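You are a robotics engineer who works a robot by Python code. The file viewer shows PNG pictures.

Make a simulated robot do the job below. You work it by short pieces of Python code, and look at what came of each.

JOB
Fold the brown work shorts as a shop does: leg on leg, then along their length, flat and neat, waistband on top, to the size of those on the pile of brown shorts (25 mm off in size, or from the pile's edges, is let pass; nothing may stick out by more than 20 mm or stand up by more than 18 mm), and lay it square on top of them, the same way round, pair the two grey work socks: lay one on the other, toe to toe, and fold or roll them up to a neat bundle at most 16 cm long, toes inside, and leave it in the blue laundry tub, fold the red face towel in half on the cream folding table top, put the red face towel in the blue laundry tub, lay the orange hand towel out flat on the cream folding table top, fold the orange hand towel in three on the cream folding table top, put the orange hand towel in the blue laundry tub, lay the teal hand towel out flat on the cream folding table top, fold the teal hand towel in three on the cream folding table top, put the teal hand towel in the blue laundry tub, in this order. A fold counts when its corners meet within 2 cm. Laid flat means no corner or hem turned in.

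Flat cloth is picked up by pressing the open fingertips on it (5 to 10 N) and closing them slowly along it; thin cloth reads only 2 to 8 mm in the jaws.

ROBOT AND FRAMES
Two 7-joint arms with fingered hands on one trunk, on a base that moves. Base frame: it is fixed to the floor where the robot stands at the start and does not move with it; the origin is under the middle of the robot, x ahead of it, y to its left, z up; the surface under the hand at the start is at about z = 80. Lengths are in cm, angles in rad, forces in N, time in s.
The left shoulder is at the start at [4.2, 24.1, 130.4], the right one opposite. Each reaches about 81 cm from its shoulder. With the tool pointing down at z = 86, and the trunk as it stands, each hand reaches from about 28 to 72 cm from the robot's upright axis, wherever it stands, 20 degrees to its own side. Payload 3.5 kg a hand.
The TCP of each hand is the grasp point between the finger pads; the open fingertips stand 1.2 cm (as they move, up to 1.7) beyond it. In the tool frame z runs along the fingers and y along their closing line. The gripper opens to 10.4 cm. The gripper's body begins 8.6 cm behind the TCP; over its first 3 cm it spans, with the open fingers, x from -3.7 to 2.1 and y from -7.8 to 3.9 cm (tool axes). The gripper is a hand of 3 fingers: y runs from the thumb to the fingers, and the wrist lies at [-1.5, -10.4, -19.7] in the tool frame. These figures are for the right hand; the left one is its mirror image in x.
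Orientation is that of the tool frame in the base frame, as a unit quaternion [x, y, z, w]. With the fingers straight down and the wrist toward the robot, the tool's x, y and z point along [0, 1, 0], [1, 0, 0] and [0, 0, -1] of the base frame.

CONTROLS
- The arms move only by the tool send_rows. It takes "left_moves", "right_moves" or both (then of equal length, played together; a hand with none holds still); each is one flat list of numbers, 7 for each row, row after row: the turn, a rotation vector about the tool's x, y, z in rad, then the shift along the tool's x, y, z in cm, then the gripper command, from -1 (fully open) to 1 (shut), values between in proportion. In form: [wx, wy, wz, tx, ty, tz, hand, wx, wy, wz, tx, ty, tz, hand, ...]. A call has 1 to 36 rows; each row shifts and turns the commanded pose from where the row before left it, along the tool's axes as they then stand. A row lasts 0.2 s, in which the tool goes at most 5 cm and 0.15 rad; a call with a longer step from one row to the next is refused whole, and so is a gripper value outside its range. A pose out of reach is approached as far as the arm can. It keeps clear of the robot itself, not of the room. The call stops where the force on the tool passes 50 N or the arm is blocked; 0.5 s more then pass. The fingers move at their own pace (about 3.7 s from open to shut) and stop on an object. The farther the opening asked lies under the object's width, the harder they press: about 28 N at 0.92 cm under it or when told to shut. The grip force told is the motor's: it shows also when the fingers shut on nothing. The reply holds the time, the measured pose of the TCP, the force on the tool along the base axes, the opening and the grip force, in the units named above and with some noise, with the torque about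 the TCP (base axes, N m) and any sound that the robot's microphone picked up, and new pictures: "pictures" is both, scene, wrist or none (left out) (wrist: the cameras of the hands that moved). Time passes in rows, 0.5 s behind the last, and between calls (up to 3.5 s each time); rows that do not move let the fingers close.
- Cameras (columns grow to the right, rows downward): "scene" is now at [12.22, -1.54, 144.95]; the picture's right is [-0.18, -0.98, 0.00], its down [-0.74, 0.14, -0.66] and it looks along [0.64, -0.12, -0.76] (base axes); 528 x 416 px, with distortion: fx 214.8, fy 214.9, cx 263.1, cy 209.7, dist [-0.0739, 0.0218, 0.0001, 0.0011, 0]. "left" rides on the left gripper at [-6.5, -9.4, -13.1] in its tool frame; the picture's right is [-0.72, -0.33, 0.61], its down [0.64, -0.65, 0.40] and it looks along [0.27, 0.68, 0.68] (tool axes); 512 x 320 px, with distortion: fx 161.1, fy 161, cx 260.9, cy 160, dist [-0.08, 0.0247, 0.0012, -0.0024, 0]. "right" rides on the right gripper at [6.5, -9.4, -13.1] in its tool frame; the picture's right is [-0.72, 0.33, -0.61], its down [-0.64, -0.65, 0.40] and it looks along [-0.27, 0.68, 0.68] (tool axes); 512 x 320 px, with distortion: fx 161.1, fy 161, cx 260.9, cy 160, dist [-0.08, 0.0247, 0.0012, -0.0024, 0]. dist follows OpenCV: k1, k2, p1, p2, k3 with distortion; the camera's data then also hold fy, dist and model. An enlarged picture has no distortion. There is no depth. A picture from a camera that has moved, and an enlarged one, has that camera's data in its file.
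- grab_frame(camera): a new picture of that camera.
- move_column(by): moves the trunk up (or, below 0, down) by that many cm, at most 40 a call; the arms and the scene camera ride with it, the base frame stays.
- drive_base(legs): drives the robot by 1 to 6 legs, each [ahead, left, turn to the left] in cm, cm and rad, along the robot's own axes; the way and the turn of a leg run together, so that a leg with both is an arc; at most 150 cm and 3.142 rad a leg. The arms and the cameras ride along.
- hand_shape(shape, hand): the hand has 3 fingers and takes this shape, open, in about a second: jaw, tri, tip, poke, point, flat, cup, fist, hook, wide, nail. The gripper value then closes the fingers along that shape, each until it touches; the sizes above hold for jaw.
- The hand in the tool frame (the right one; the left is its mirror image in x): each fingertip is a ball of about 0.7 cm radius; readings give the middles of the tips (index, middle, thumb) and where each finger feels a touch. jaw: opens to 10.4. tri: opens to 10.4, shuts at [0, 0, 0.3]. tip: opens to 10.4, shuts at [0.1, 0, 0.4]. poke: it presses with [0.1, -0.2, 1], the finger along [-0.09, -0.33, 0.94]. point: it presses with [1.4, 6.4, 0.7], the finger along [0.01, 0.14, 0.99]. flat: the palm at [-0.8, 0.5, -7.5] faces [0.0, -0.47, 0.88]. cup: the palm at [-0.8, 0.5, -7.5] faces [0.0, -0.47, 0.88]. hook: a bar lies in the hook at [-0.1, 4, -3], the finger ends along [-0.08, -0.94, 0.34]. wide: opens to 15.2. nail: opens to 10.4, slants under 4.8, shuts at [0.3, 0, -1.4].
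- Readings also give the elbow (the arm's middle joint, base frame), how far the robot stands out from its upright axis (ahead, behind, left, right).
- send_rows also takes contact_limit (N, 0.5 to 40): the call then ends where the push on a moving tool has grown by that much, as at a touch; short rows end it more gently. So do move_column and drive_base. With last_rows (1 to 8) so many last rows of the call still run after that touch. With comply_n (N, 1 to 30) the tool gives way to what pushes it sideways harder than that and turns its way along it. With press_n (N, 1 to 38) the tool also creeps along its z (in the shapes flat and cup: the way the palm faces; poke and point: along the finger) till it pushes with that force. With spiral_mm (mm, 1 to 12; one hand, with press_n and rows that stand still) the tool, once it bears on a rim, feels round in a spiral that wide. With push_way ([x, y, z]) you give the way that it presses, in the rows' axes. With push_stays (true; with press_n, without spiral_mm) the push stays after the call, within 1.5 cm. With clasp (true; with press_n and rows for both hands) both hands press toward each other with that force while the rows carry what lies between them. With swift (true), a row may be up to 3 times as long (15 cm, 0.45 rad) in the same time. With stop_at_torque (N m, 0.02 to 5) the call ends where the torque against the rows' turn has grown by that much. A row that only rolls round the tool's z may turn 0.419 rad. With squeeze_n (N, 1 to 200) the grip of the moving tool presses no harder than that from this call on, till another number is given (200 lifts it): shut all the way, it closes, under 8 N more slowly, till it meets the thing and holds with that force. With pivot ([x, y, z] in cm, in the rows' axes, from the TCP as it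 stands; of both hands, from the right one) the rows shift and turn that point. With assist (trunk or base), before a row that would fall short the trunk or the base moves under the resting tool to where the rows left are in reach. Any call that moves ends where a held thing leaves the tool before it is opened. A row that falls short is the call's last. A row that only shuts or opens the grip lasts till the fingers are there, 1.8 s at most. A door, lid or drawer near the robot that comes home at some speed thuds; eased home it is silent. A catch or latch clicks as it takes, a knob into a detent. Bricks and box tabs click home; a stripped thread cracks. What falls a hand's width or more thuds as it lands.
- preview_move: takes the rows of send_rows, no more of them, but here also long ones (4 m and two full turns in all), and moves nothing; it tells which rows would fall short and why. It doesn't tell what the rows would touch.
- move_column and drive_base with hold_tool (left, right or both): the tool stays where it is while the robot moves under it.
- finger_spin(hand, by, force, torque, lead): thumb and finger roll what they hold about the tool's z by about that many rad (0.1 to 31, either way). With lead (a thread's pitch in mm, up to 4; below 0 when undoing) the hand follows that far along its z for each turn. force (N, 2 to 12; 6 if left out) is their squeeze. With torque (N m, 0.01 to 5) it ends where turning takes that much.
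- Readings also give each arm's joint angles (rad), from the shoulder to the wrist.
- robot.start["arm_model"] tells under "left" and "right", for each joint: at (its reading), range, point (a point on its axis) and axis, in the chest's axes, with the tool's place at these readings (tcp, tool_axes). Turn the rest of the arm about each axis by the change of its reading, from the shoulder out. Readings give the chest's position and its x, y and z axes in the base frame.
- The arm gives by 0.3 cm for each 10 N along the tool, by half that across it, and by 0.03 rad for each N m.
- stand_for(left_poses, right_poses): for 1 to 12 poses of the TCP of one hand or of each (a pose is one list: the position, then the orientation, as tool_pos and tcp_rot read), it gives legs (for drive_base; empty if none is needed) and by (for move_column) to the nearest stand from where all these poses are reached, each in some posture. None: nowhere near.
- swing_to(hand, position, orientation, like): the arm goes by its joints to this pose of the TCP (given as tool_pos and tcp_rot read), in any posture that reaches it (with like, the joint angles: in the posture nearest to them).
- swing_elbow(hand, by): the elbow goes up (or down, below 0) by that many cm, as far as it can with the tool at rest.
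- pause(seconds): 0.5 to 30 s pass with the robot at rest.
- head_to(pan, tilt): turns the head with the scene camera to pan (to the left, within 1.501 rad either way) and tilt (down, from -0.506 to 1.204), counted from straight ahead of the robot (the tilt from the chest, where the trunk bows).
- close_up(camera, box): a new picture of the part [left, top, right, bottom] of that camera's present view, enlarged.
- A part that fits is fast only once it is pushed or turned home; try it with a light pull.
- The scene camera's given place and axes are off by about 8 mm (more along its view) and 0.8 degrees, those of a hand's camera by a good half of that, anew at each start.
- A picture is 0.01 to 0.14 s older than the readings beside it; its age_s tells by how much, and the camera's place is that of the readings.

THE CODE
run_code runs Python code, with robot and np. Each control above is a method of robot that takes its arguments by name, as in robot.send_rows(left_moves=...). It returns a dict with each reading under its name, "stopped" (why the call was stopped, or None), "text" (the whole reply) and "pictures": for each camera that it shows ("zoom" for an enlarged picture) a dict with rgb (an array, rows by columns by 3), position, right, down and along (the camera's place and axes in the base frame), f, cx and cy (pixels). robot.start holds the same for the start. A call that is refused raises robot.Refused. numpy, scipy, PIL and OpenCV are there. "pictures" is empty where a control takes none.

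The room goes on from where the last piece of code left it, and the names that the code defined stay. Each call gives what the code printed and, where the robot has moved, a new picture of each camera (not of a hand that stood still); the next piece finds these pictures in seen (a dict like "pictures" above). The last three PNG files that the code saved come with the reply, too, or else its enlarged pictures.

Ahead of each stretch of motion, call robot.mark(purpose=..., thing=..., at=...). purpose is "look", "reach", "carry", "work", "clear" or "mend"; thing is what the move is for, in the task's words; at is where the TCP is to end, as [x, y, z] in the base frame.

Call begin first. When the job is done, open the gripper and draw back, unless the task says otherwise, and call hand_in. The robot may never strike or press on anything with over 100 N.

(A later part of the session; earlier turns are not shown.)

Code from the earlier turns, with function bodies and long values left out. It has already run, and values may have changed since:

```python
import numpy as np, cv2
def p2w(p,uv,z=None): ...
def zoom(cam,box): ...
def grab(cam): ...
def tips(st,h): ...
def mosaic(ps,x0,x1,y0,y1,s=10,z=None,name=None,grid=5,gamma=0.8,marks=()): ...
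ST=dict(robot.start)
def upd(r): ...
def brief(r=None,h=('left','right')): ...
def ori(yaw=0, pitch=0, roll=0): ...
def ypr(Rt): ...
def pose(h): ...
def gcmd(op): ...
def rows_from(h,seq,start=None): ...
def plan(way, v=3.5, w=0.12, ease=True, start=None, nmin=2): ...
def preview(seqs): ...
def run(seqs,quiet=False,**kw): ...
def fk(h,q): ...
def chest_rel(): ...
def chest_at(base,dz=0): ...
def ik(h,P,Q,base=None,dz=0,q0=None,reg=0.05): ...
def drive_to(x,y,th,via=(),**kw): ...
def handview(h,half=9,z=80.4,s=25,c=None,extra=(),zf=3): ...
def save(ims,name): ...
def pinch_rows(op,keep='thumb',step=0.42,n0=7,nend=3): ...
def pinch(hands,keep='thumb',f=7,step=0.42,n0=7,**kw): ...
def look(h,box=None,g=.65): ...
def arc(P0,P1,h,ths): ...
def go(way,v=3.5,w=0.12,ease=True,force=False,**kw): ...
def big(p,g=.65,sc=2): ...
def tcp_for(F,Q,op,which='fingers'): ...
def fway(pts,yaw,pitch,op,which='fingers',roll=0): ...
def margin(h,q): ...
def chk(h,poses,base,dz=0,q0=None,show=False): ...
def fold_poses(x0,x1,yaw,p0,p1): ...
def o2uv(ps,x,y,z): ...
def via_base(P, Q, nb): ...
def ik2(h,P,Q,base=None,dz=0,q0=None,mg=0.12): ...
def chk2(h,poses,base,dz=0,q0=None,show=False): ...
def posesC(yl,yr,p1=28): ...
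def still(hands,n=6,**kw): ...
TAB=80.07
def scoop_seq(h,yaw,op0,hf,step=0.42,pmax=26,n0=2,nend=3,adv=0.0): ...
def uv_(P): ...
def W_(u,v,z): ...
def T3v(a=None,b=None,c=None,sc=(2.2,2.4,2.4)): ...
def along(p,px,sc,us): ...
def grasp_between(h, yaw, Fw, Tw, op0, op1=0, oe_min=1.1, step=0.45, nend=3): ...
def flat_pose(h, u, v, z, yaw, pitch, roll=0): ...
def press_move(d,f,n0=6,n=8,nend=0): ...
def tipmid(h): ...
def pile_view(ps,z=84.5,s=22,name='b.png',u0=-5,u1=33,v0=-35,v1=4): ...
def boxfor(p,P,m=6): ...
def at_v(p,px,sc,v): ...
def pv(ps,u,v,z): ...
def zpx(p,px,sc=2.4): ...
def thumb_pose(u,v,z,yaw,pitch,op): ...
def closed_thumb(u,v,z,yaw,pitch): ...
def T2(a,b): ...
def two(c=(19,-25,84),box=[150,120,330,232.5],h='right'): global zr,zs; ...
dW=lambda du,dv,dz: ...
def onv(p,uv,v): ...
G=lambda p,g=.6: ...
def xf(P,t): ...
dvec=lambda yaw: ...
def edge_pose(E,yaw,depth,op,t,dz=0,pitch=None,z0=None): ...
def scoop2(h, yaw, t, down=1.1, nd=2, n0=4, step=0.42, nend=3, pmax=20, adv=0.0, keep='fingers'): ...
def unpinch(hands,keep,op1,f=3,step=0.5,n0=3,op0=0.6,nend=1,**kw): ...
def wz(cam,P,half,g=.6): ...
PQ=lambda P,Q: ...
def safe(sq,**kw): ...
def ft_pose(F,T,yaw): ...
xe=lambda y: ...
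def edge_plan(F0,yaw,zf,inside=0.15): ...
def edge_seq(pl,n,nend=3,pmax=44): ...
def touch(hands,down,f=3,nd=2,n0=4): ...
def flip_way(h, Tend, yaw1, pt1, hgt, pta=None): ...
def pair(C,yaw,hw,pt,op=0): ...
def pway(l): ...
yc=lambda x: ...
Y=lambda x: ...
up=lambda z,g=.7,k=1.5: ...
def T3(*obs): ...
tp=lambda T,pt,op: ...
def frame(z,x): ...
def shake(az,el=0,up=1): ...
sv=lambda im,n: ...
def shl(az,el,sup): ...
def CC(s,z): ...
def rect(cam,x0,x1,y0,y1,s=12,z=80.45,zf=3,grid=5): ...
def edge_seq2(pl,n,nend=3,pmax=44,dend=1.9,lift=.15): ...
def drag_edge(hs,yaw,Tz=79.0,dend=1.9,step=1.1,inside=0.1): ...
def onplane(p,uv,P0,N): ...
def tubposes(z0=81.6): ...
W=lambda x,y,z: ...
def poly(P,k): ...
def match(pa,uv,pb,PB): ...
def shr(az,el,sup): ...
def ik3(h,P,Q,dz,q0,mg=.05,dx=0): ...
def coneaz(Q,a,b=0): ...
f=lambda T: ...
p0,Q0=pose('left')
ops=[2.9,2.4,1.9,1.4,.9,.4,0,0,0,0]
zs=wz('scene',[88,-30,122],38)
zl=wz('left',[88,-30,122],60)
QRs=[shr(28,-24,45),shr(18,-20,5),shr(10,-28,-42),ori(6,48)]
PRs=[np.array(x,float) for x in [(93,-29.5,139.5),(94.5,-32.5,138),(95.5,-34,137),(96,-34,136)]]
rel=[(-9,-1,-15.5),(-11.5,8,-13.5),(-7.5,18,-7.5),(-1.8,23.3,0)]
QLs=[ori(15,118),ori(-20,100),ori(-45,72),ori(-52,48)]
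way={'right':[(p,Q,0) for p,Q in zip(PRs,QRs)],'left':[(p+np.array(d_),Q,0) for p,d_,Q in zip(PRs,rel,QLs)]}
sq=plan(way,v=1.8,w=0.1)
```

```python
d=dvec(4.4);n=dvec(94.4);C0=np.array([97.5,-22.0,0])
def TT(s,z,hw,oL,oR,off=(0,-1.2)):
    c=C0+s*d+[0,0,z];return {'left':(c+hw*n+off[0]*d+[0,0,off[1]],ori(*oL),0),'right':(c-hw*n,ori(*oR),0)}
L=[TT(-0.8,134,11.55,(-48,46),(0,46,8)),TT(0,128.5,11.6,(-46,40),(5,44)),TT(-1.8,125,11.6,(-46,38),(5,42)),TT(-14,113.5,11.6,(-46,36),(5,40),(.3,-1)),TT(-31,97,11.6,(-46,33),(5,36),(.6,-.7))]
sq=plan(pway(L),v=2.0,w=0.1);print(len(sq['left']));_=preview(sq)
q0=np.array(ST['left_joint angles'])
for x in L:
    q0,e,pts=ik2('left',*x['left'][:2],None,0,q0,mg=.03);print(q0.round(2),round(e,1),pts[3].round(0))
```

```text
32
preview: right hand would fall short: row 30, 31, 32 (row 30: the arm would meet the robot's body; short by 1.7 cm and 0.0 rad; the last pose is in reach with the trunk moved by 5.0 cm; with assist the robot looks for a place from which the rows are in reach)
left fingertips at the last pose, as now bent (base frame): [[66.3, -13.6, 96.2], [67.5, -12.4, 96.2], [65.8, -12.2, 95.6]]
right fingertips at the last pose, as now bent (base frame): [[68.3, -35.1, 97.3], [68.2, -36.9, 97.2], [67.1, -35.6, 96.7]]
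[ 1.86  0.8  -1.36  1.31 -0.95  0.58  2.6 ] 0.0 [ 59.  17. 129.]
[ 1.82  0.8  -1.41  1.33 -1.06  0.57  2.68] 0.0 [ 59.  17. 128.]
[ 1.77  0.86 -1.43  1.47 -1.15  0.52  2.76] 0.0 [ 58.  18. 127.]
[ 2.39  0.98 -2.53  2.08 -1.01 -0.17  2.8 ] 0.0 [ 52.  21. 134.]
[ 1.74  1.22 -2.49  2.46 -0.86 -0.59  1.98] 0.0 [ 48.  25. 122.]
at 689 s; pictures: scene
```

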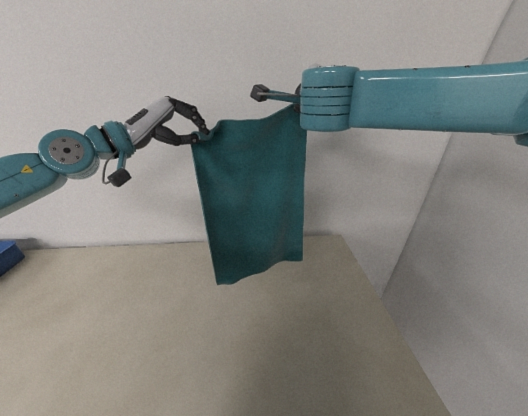

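```python
L[-1]=TT(-26,102,11.6,(-46,33),(7,35),(.6,-.7))
upd(robot.head_to(pan=0.07,tilt=0.8))
robot.mark(purpose='work',thing='teal hand towel (lay it out flat)',at=[float(x) for x in L[-1]['right'][0]])
r=go(pway(L),v=2.0,w=0.1)
sv(up(zoom('scene',[160,120,370,300]),g=.6),'a.png');sv(np.hstack([up(grab('left'),g=.55),up(grab('right'),g=.55)]),'b.png')
```

```text
PREVIEW: right hand would fall short: row 28 (row 28: joint 4 at its end (1 is at the shoulder); short by 0.7 cm and 0.0 rad; the last pose is in reach with the trunk moved by 5.0 cm; with assist the robot looks for a place from which the rows are in reach)
left fingertips at the last pose, as now bent (base frame): [[71.2, -13.2, 101.2], [72.5, -12.1, 101.3], [70.7, -11.8, 100.6]]
right fingertips at the last pose, as now bent (base frame): [[73.2, -34.8, 102.3], [73.1, -36.5, 102.2], [72.0, -35.3, 101.8]]
Traceback (most recent call last):
  File "code264", line 4, in <module>
    r=go(pway(L),v=2.0,w=0.1)
  File "code23", line 10, in go
    if not force: raise RuntimeError('not run')
                  ^^^^^^^^^^^^^^^^^^^^^^^^^^^^^
RuntimeError: not run
at 690 s; pictures: scene
```

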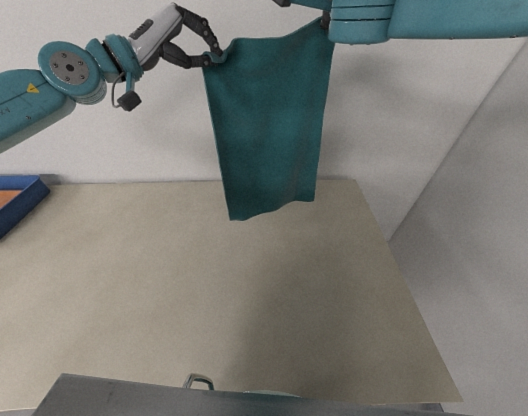

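```python
L[-1]=TT(-23,104.8,11.6,(-46,33),(9,35),(.6,-.7))
r=go(pway(L),v=2.0,w=0.1)
sv(up(zoom('scene',[160,120,370,300]),g=.6),'a.png');sv(np.hstack([up(grab('left'),g=.55),up(grab('right'),g=.55)]),'b.png')
```

```text
t 696.1 stopped: None base [30.52, -26.79, -0.002] chest [34.31, -26.71, 124.09]
  left pos [74.21, -12.11, 104.12] ypr [-45.9  32.9  -0.2] F [-2.4, 0.6, 1.6] open 0.13 grip 14.1 q [ 2.17  1.16 -2.52  2.36 -0.51 -0.35  2.01] elb [49.5, 24.3, 128.3]
  right pos [75.38, -35.28, 104.9] ypr [ 9.2 34.9 -0.2] F [-1.8, 1.7, 1.4] open 0.25 grip 13.6 q [ 1.9   0.5  -2.2   2.48  0.1  -1.65  2.1 ] elb [63.5, -63.2, 128.5]
  >> left joints allow a turn about the tool's z of: [4.712, -0.524] | right joints allow a turn about the tool's z of: [0.873, -1.571]
at 696 s; pictures: scene, right, left, a.png, b.png
```

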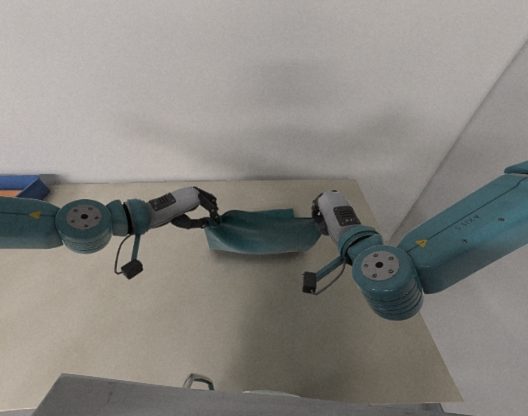

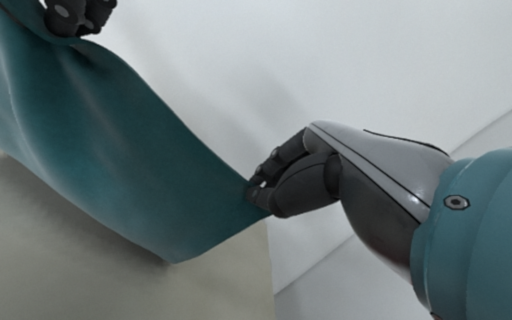

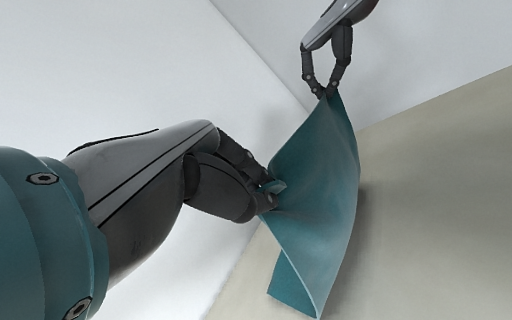

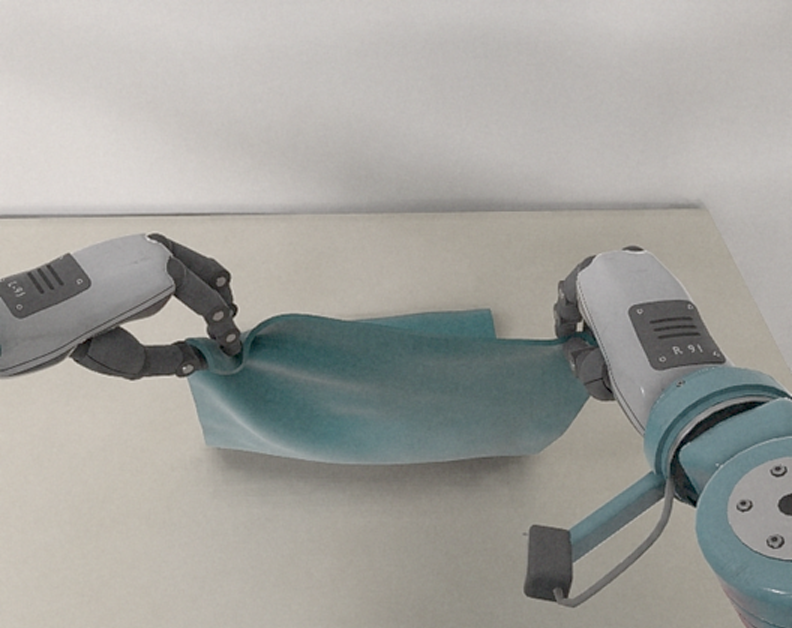

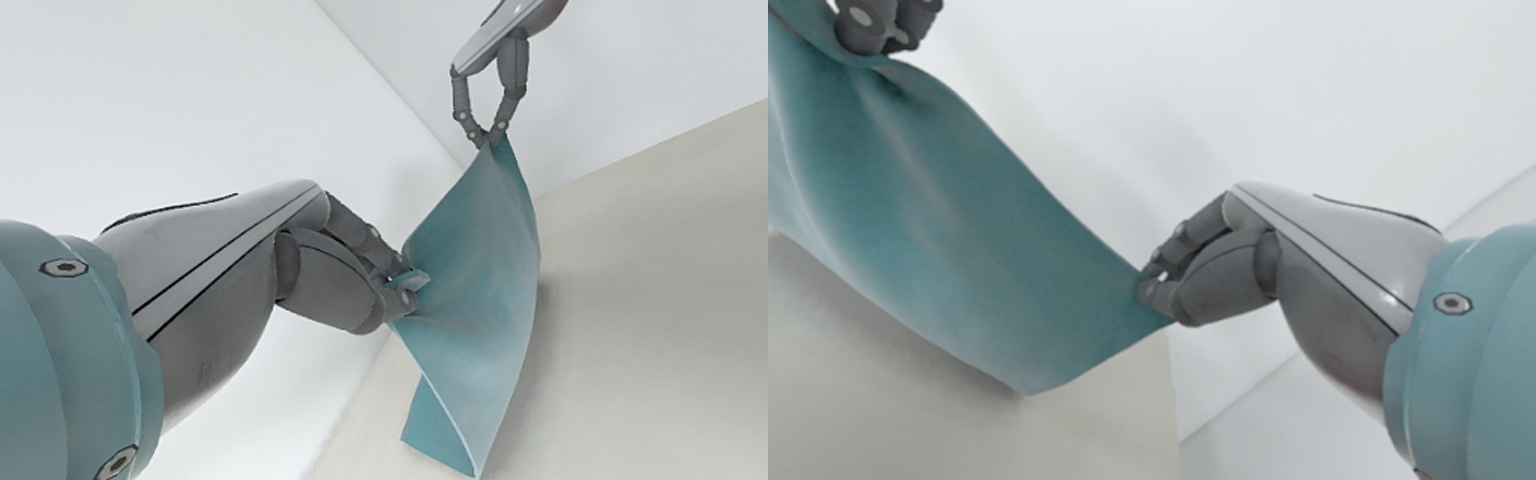

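```python
r=drive_to(7.4,-29,0.077,hold_tool='both')
upd(robot.head_to(pan=0.0,tilt=0.85))
ps=grab('scene');pl=grab('left')
print(p2w(pl,np.array([[267,293]]),80.5))
sv(up(zoom('scene',[170,100,370,300]),g=.6),'a.png')
```

```text
legs [[-23.193, -1.342, 0.079]]
t 702.0 stopped: None base [7.74, -29.04, 0.076] chest [11.16, -28.61, 124.14]
  left pos [74.26, -12.25, 104.1] ypr [-46.3  33.   -0.1] F [-2.2, 0.6, 1.7] open 0.12 grip 13.7 q [ 1.51  0.62 -1.6   1.15 -0.62  0.38  2.03] elb [36.0, 12.6, 119.6]
  right pos [75.34, -35.4, 104.85] ypr [ 8.9 34.9 -0.2] F [-2.2, 1.3, 1.2] open 0.25 grip 13.9 q [ 1.88  0.45 -2.17  1.64  0.21 -0.94  1.98] elb [43.6, -61.2, 128.3]
[96.55 -4.08 80.5 ]
at 703 s; pictures: scene, a.png
```

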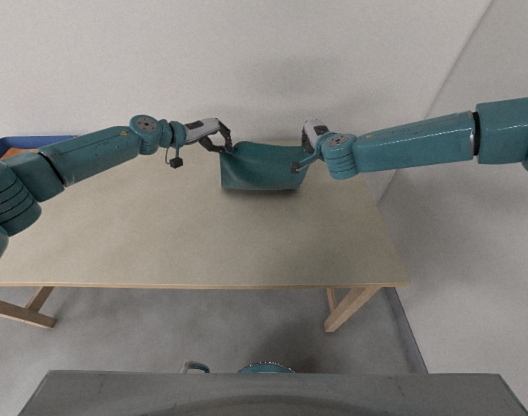

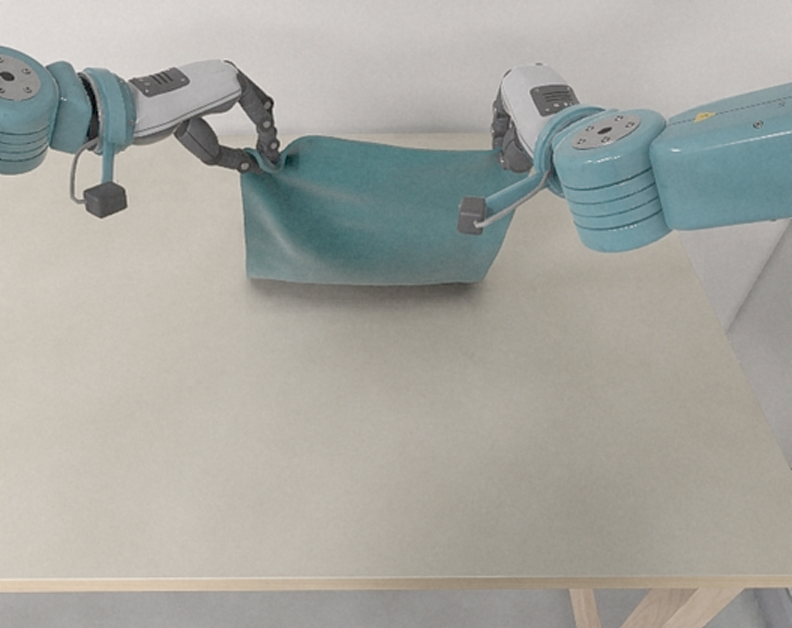

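```python
L=[TT(-33,96,11.6,(-48,33),(8,34),(.7,-.4)),TT(-43.5,87,11.65,(-52,32),(6,30),(.8,-.1)),TT(-47.8,83.6,11.7,(-54,30),(5,27),(.8,0)),TT(-50.1,82.4,11.75,(-55,30),(5,26),(.8,.2))]
robot.mark(purpose='work',thing='teal hand towel (lay it out flat)',at=[float(x) for x in L[-1]['right'][0]])
r=go(pway(L),v=1.8,w=0.1)
sv(up(zoom('scene',[170,140,350,310]),g=.6),'a.png');sv(np.hstack([look('left',g=.55),look('right',g=.55)]),'b.png')
```

```text
t 708.2 stopped: None base [7.73, -29.04, 0.076] chest [11.12, -28.61, 124.2]
  left pos [47.48, -14.18, 82.55] ypr [-54.8  30.   -0.2] F [-1.9, 1.0, 1.3] open 0.12 grip 14.3 q [ 0.6   0.96 -1.25  1.81 -0.74  0.11  1.52] elb [19.7, 19.3, 107.2]
  right pos [48.46, -37.59, 82.4] ypr [ 5.2 26.   0.1] F [-0.9, 1.7, 1.1] open 0.26 grip 13.6 q [ 1.14  0.54 -2.16  2.07 -0.36 -1.63  2.07] elb [38.3, -64.2, 108.8]
  >> left joints allow a turn about the tool's z of: [4.538, -3.142] | right joints allow a turn about the tool's z of: [1.571, -1.745]
at 709 s; pictures: scene, right, left, a.png, b.png
```

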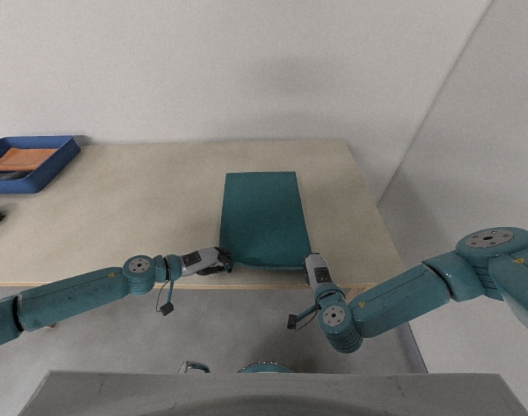

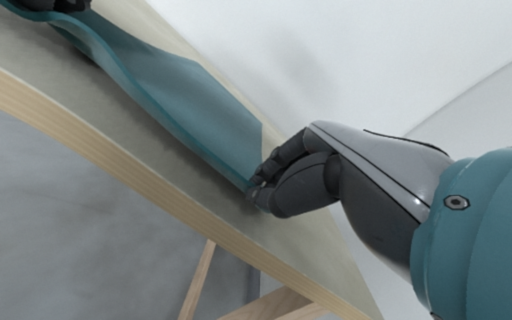

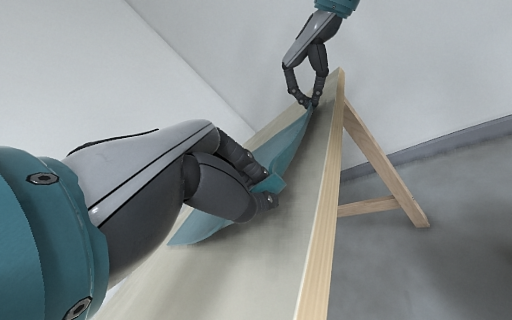

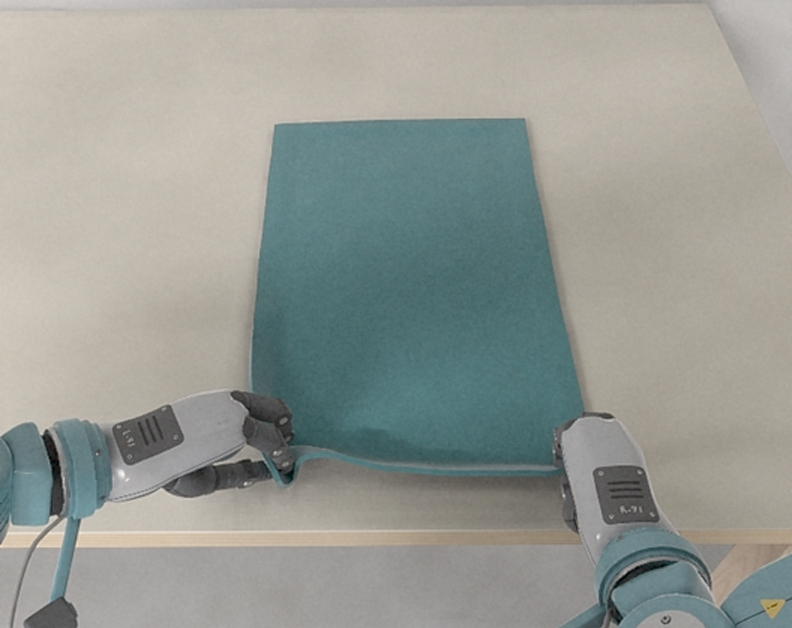

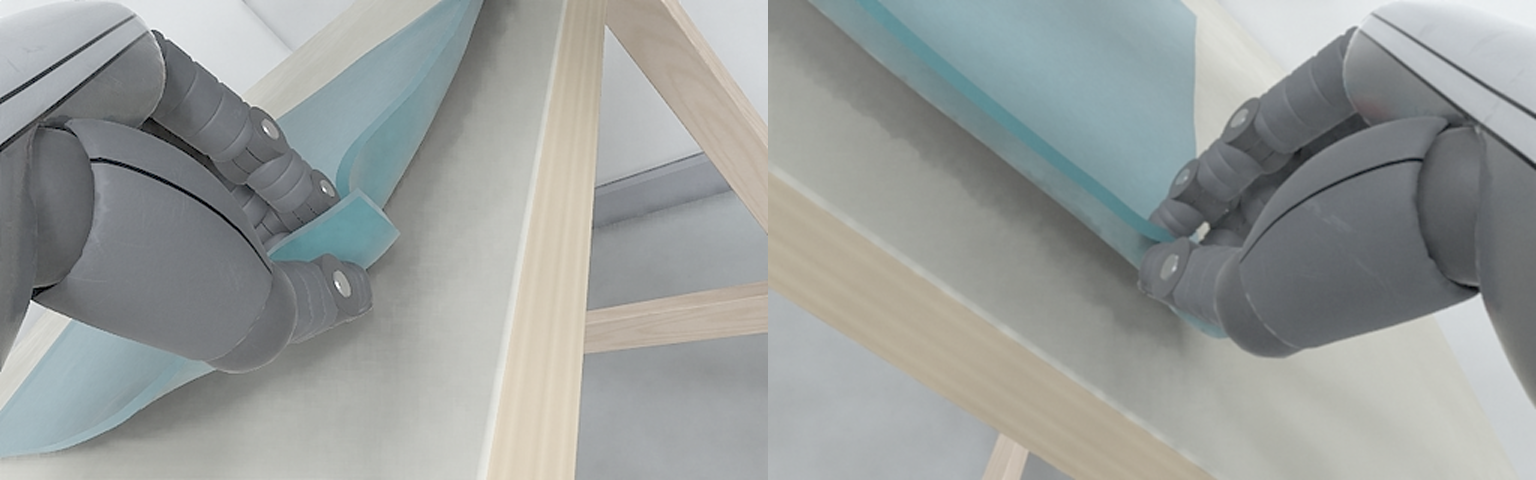

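```python
s1={};way={}
HP={'left':np.array([43.3,-13.6,88.]),'right':np.array([45.6,-39.2,88.])}
for h in('left','right'):
    p1,Q1=pose(h);y1,pt1,_=ypr(Q1);T=p1+Q1.apply([0,-.8,.28]);s1[h]=[]
    for i,o in enumerate((.6,1.0,1.5,2.0,2.5,2.8,2.8)):
        Q=ori(y1,pt1+(10 if h=='left' else 4)*min(1,(i+1)/4));s1[h].append((tcp_for(T,Q,o,'thumb'),Q,o))
    p,Q,_=s1[h][-1];u=dvec(y1)
    if h=='left': way[h]=[(p-4.2*u+[0,0,.2],Q,3.0),(p-5.2*u+[0,0,3.2],ori(y1+12,34),3.4),(HP[h],ori(4.4,22),4.6)]
    else: way[h]=[(p-3.0*u+[0,0,.3],Q,3.0),(p-4.0*u+[0,0,2.6],Q,3.4),(HP[h],ori(4.4,22),4.6)]
s2=plan(way,v=1.3,w=0.12,start={h:s1[h][-1] for h in s1})
robot.mark(purpose='clear',thing='teal hand towel',at=[float(x) for x in HP['right']])
r=safe({h:s1[h]+s2[h] for h in s1})
upd(robot.pause(seconds=1.0))
sv(rect('scene',40,102,-48,0,s=14),'a.png');sv(np.hstack([look('left',[200,120,440,290],g=.55),look('right',[90,120,330,290],g=.55)]),'b.png')
```

```text
t 713.3 stopped: None base [7.73, -29.04, 0.076] chest [11.13, -28.6, 124.17]
  left pos [43.3, -13.59, 88.0] ypr [ 4.2 22.1 -0.1] F [-0.6, 0.6, 1.6] open 4.59 grip 0.1 q [ 0.16  0.62 -1.03  2.35 -0.57 -1.39  1.16] elb [13.3, 11.2, 98.1]
  right pos [45.58, -39.12, 87.97] ypr [ 4.4 22.   0.1] F [-1.4, 1.0, 0.6] open 4.46 grip 0.0 q [ 1.07  0.69 -1.97  2.35 -0.31 -1.71  1.85] elb [36.0, -68.1, 108.9]
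  >> left joints allow a turn about the tool's z of: [5.585, -1.222] | right joints allow a turn about the tool's z of: [1.222, -1.745]
at 714 s; pictures: scene, right, left, a.png, b.png
```

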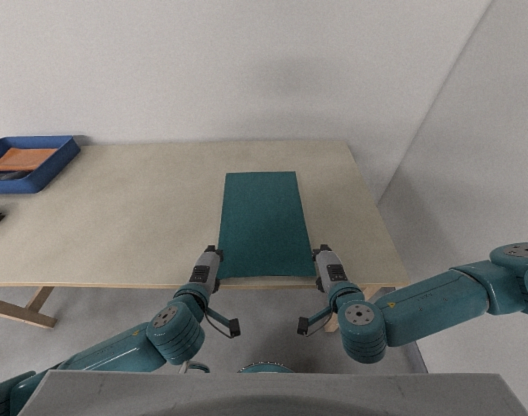

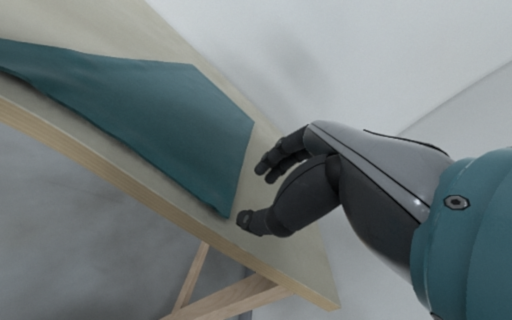

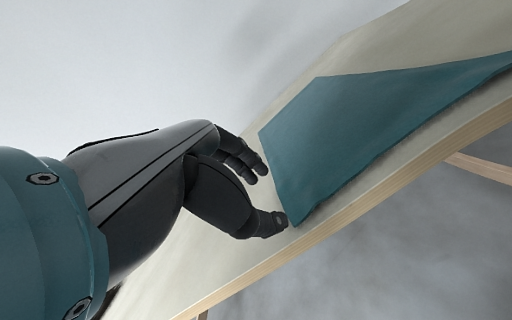

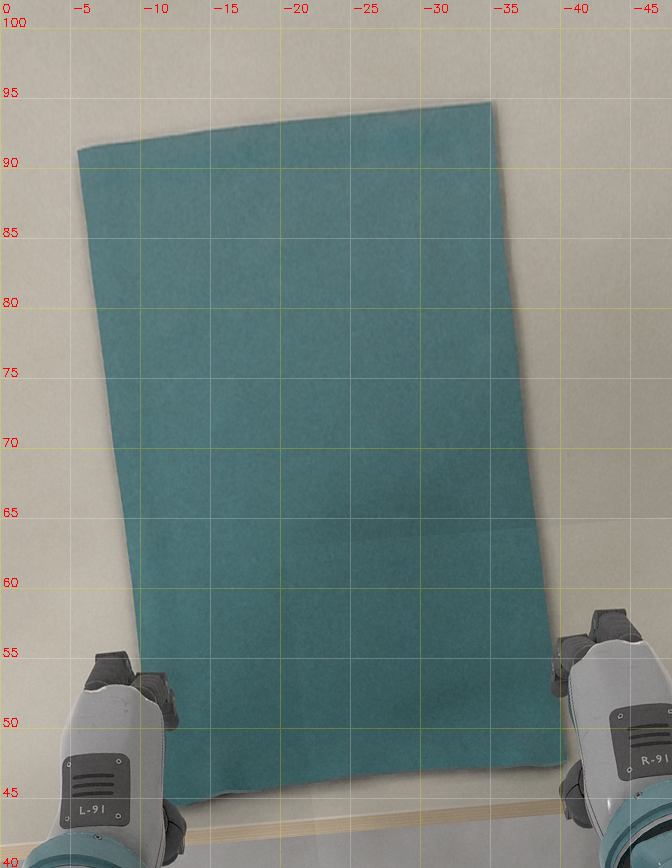

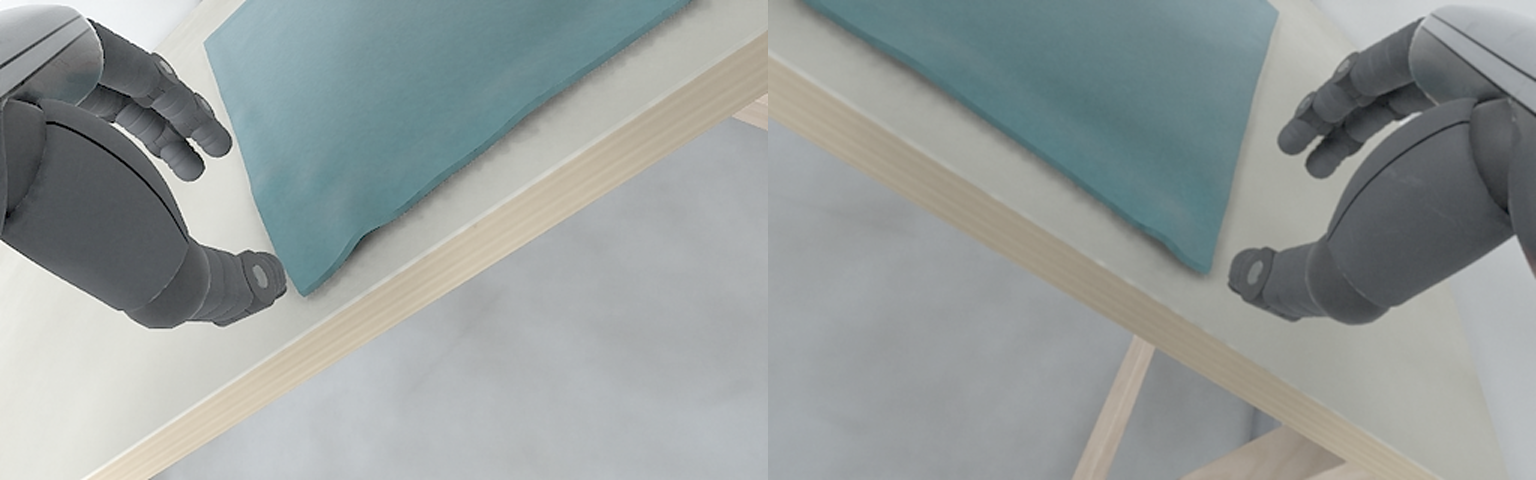

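```python
sv(np.hstack([handview('left',half=8,c=np.array([47,-14,80])),handview('right',half=8,c=np.array([48,-38,80]))]),'b.png')
print(xe(-12),xe(-39))
```

```text
42.838 45.079
at 714 s; pictures: b.png
```

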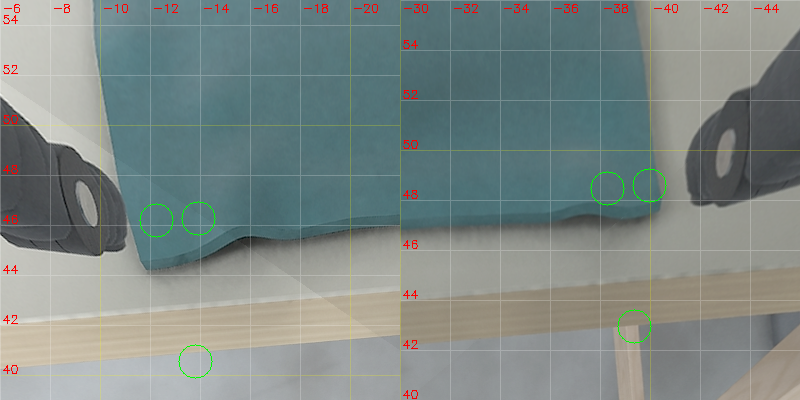

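```python
yw=5.5
F0={'left':[47.4,-13.15],'right':[50.0,-38.2]};EP={};way={}
for h in F0:
    EP[h]=edge_plan(F0[h],yw,TAB+0.93);EP[h]['T']=EP[h]['T']+[0,0,.1]
    p,Q,op=ft_pose(EP[h]['F0']-[0,0,.13],EP[h]['T']-[0,0,.13],yw)
    way[h]=[(p+[0,0,2.2]-0.35*dvec(yw),Q,op),(p,Q,op)]
robot.mark(purpose='reach',thing='teal hand towel (near corners)',at=[float(x) for x in way['right'][-1][0]])
r=go(way,v=1.1)
print(tips(ST,'left').round(2),tips(ST,'right').round(2))
sv(np.hstack([look('left',g=.55),look('right',g=.55)]),'b.png')
```

```text
t 716.9 stopped: None base [7.73, -29.04, 0.076] chest [11.06, -28.61, 124.18]
  left pos [44.55, -13.4, 80.39] ypr [ 5.8 20.3  0. ] F [-1.9, 0.5, 5.1] open 4.39 grip 0.1 q [ 0.15  0.57 -1.04  2.08 -0.63 -1.22  1.31] elb [12.9, 10.0, 97.4]
  right pos [46.86, -38.55, 80.43] ypr [ 5.3 18.6 -0. ] F [-2.1, 0.9, 4.2] open 4.82 grip 0.1 q [ 0.99  0.64 -1.98  2.09 -0.32 -1.51  1.92] elb [35.4, -66.8, 106.9]
  >> left joints allow a turn about the tool's z of: [1.92, -1.222] | right joints allow a turn about the tool's z of: [1.571, -1.745]
[[ 47.4  -13.7   81.01]
 [ 47.28 -12.09  81.02]
 [ 41.8  -13.61  79.01]] [[ 49.85 -37.65  81.12]
 [ 50.13 -39.3   81.  ]
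 [ 43.91 -38.89  79.14]]
at 717 s; pictures: scene, right, left, b.png
```

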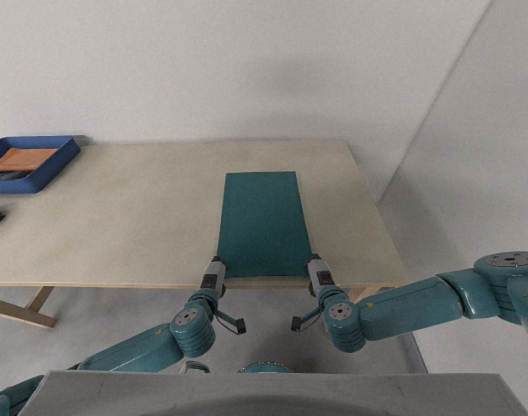

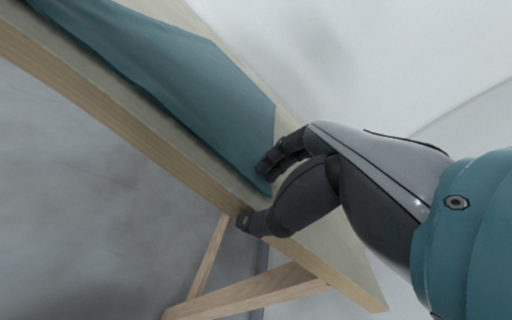

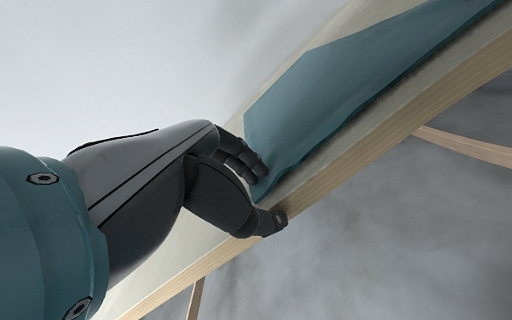

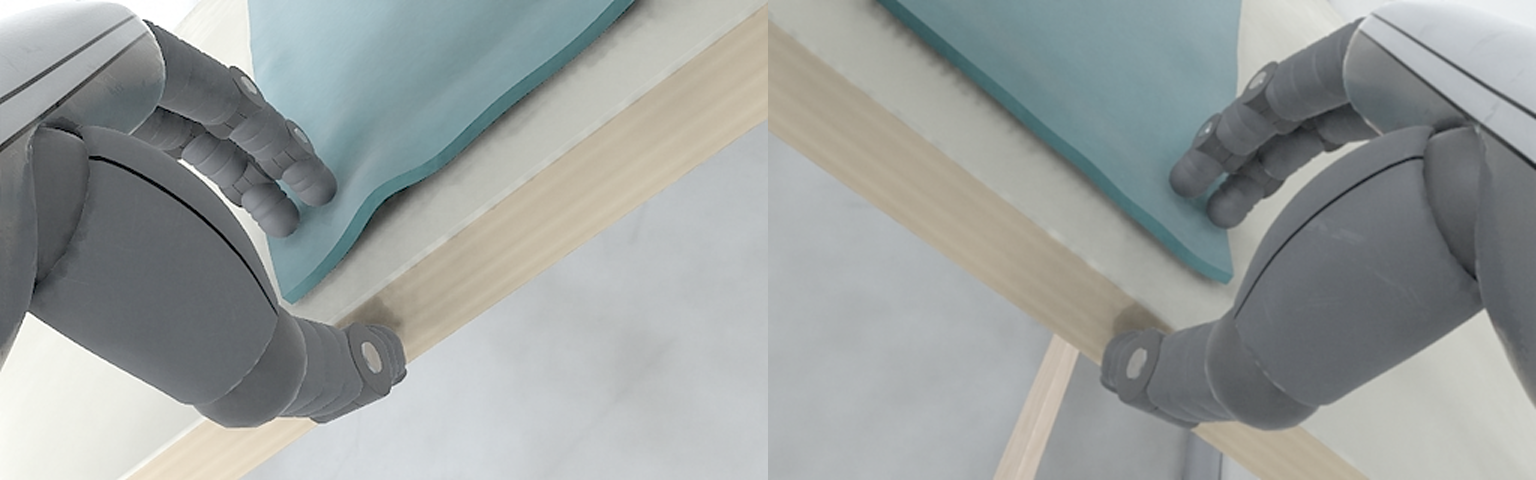

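```python
r=safe({h:edge_seq2(EP[h],13,dend=1.8,lift=.2) for h in EP},squeeze_n=9)
print(ST['left_fingertips'],ST['right_fingertips'])
sv(np.hstack([look('left',g=.55),look('right',g=.55)]),'b.png');sv(rect('scene',36,98,-48,0,s=14),'a.png')
```

```text
t 721.1 stopped: None base [7.73, -29.04, 0.076] chest [11.09, -28.6, 124.21]
  left pos [42.2, -13.66, 80.66] ypr [ 5.4 45.9 -0.1] F [-0.8, 0.0, 4.2] open 1.16 grip 9.1 q [ 0.    0.56 -1.15  1.85 -1.42 -1.18  1.81] elb [8.7, 9.0, 97.0]
  right pos [44.38, -38.7, 80.89] ypr [ 5.6 46.5  0.2] F [-1.5, -0.3, 8.1] open 0.0 grip 8.9 q [ 0.68  0.57 -2.01  1.86 -1.03 -1.71  2.03] elb [29.6, -65.6, 101.0]
  >> left joints allow a turn about the tool's z of: [5.061, -1.571] | right joints allow a turn about the tool's z of: [2.269, -4.887]
[[-0.56, 1.03, 0.23], [1.06, 1.13, 0.27], [-0.1, -0.58, 0.05]] [[0.68, 0.54, 0.54], [-1.13, 0.66, 0.47], [0.01, -0.83, 0.39]]
at 721 s; pictures: scene, right, left, b.png, a.png
```

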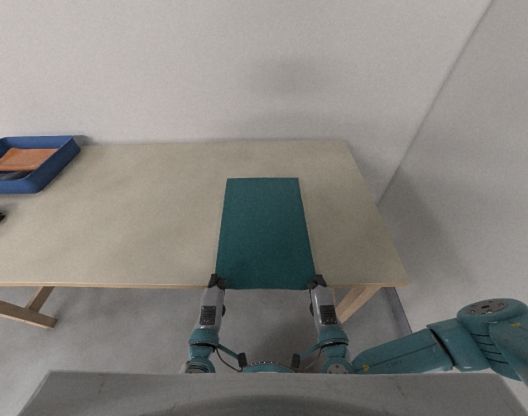

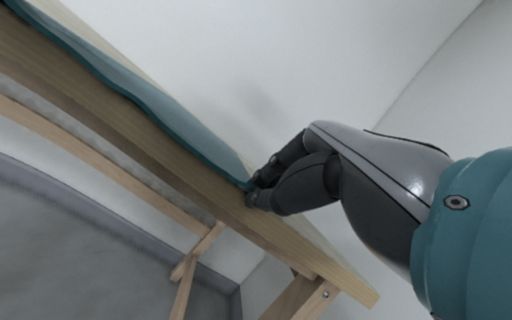

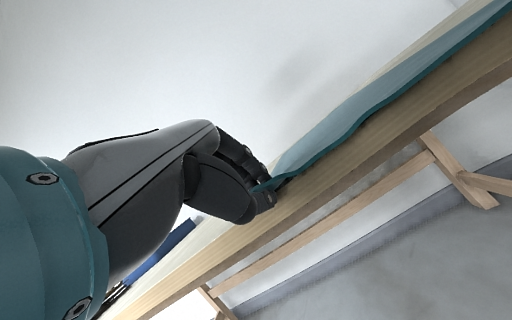

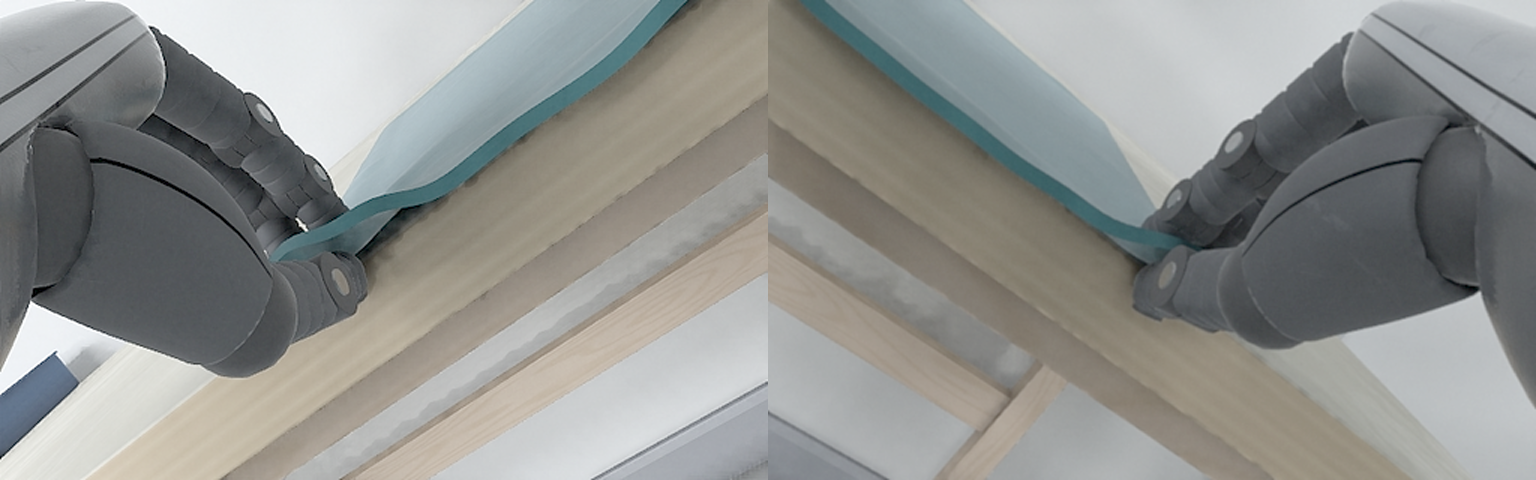

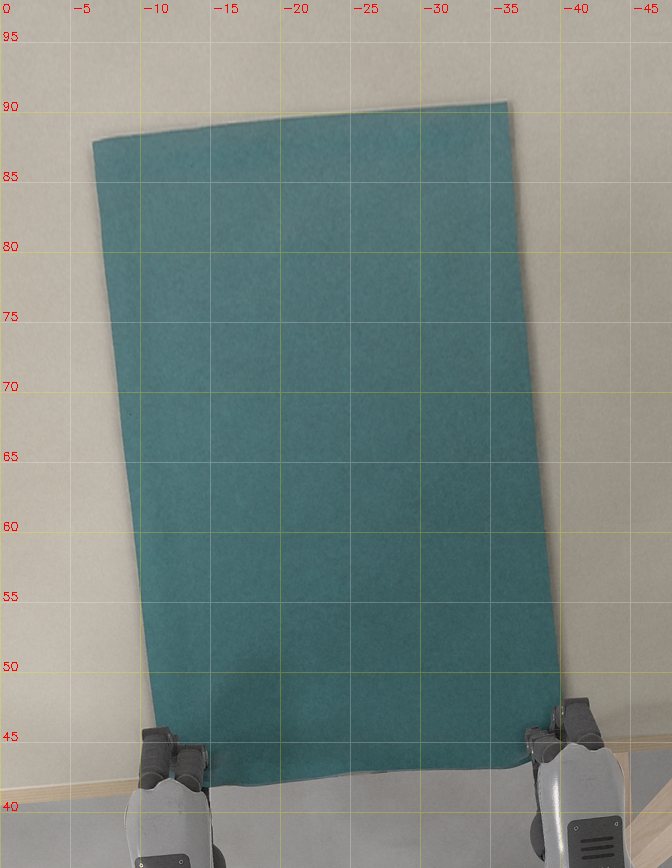

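```python
yw=5.5;d=dvec(yw);n=dvec(yw+90)
FL=np.array([87.9,-6.6,0]);FR=np.array([90.8,-36.2,0])
Tend={'left':FL-19.4*d-2.15*n+[0,0,81.9],'right':FR-19.0*d+1.75*n+[0,0,81.9]}
FW={h:flip_way(h,Tend[h],yw,-4,13.8) for h in Tend}
print(np.linalg.norm(pose('left')[0]-pose('right')[0]),np.linalg.norm(FW['left'][-1][0]-FW['right'][-1][0]))
robot.mark(purpose='work',thing='teal hand towel (fold the near third over)',at=[float(x) for x in FW['right'][-1][0]])
r=go({h:[(pose(h)[0]+[0,0,1.3],None,0),(pose(h)[0]+1.7*d+[0,0,3.4],ori(yw,42),0)]+FW[h][1:] for h in FW},v=1.6)
sv(np.hstack([look('left',g=.55),look('right',g=.55)]),'b.png');sv(rect('scene',46,98,-48,0,s=14),'a.png')
```

```text
25.13576933376021 25.845591240277546
t 726.6 stopped: None base [7.73, -29.04, 0.076] chest [11.08, -28.59, 124.21]
  left pos [69.49, -10.52, 82.26] ypr [ 5.2 -3.7  0. ] F [0.0, 0.7, 0.2] open 0.9 grip 9.6 q [ 0.91  0.16 -0.76  0.99  0.31 -1.08  0.6 ] elb [34.3, 0.2, 104.8]
  right pos [72.37, -36.23, 81.93] ypr [ 5.5 -4.4  0.2] F [-1.0, 0.0, 2.9] open 0.0 grip 8.9 q [ 1.24  0.23 -1.53  0.86  0.83 -0.84  0.88] elb [42.5, -54.4, 111.7]
  >> left joints allow a turn about the tool's z of: [0.873, -0.873] | right joints allow a turn about the tool's z of: [0.698, -0.349]
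at 727 s; pictures: scene, right, left, b.png, a.png
```

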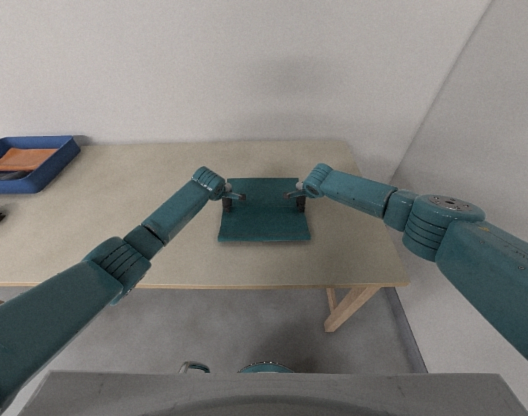

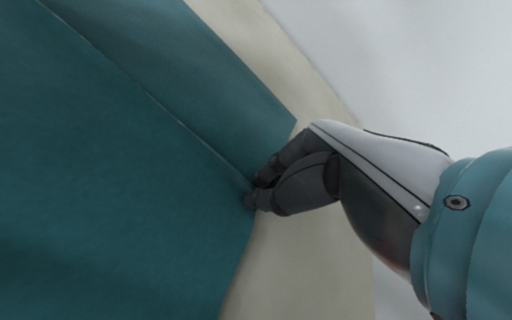

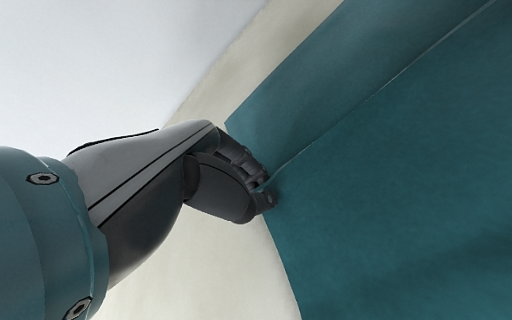

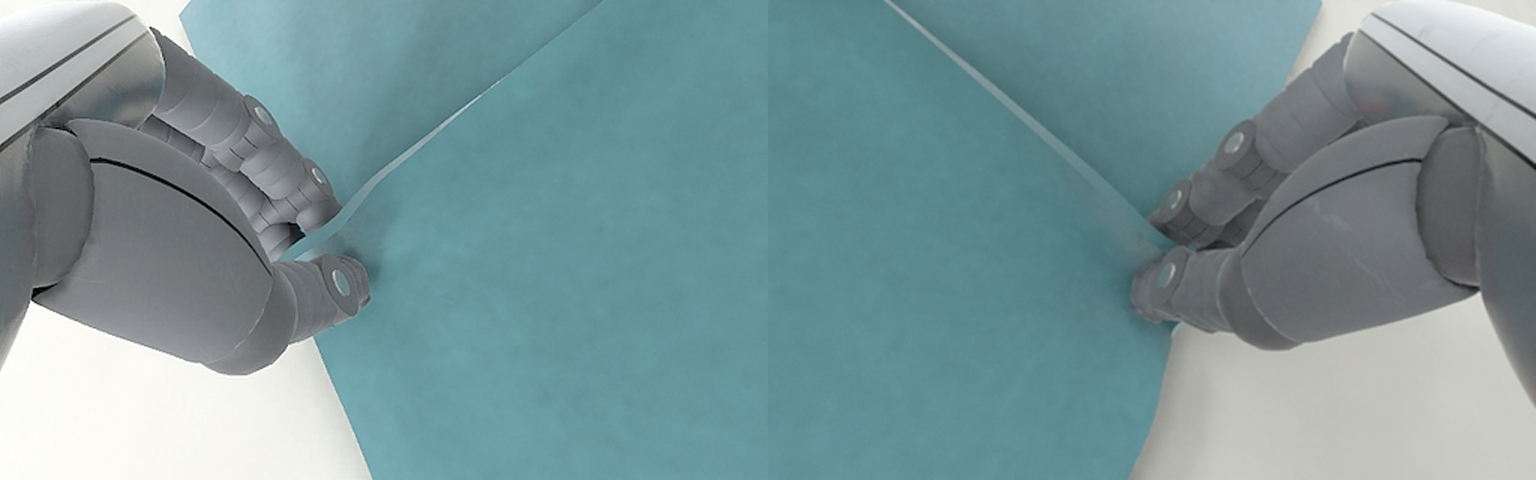

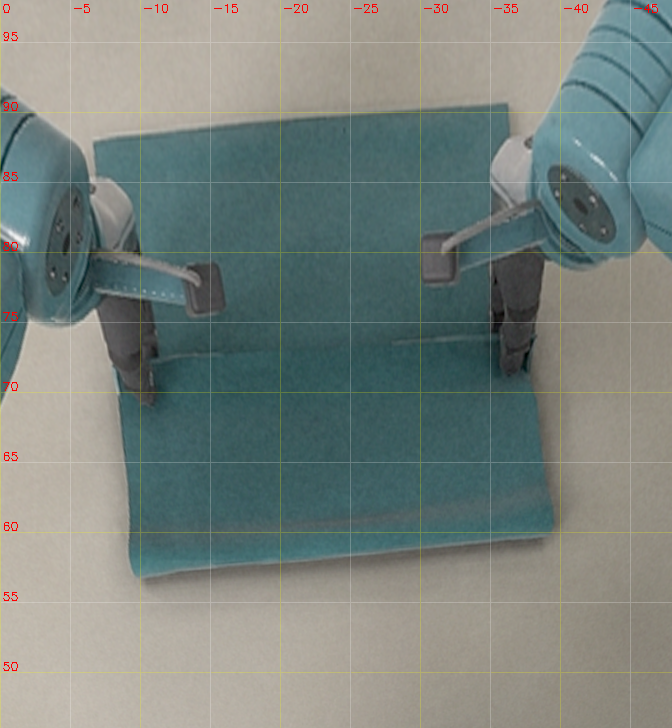

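```python
CL=np.array([56.55,-9.6,0]);CR=np.array([59.45,-39.3,0])
F0={'left':CL+3.4*d-2.2*n,'right':CR+3.4*d+2.2*n}
s1={};way={}
for h in F0:
    p1,Q1=pose(h);dz=.45 if h=='right' else .1;o0=.2 if h=='right' else .8
    s1[h]=[(p1+[0,0,dz],Q1,0)]+[(p1+Q1.apply([0,max(0,o-o0)/2,0])+[0,0,dz+.08*o],Q1,o) for o in (.7,1.3,1.9,2.4,2.9,3.2,3.2)]
    p=s1[h][-1][0];Q2=ori(yw,1)
    way[h]=[(p+[0,0,2.0]-0.3*d,Q1,3.4),(p+[0,0,3.6]-6*d,Q2,4.0),(tcp_for(F0[h]+[0,0,84.8],Q2,4.6),Q2,4.6)]
s2=plan(way,v=1.6,start={h:s1[h][-1] for h in s1})
robot.mark(purpose='reach',thing='teal hand towel (first crease)',at=[float(x) for x in way['right'][-1][0]])
r=safe({h:s1[h]+s2[h] for h in s1})
sv(np.hstack([handview('left',half=8,c=F0['left']+[0,0,0],z=81),handview('right',half=8,c=F0['right']+[0,0,0],z=81)]),'b.png');sv(rect('scene',46,98,-48,0,s=14,z=80.6),'a.png')
```

```text
t 731.4 stopped: None base [7.73, -29.04, 0.076] chest [11.12, -28.6, 124.15]
  left pos [57.22, -11.77, 85.08] ypr [ 5.8  0.9 -0.1] F [-0.3, 0.3, 0.1] open 4.55 grip 0.1 q [ 0.58  0.41 -0.79  1.8   0.14 -1.4   0.85] elb [25.5, 6.7, 99.6]
  right pos [59.69, -37.16, 85.0] ypr [ 5.3  1.1 -0.2] F [0.0, 0.4, 0.1] open 4.53 grip 0.1 q [ 1.2   0.59 -1.62  1.76  0.44 -1.19  1.42] elb [39.7, -65.0, 111.8]
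  >> left joints allow a turn about the tool's z of: [2.618, -1.571] | right joints allow a turn about the tool's z of: [2.269, -0.873]
at 731 s; pictures: scene, right, left, b.png, a.png
```

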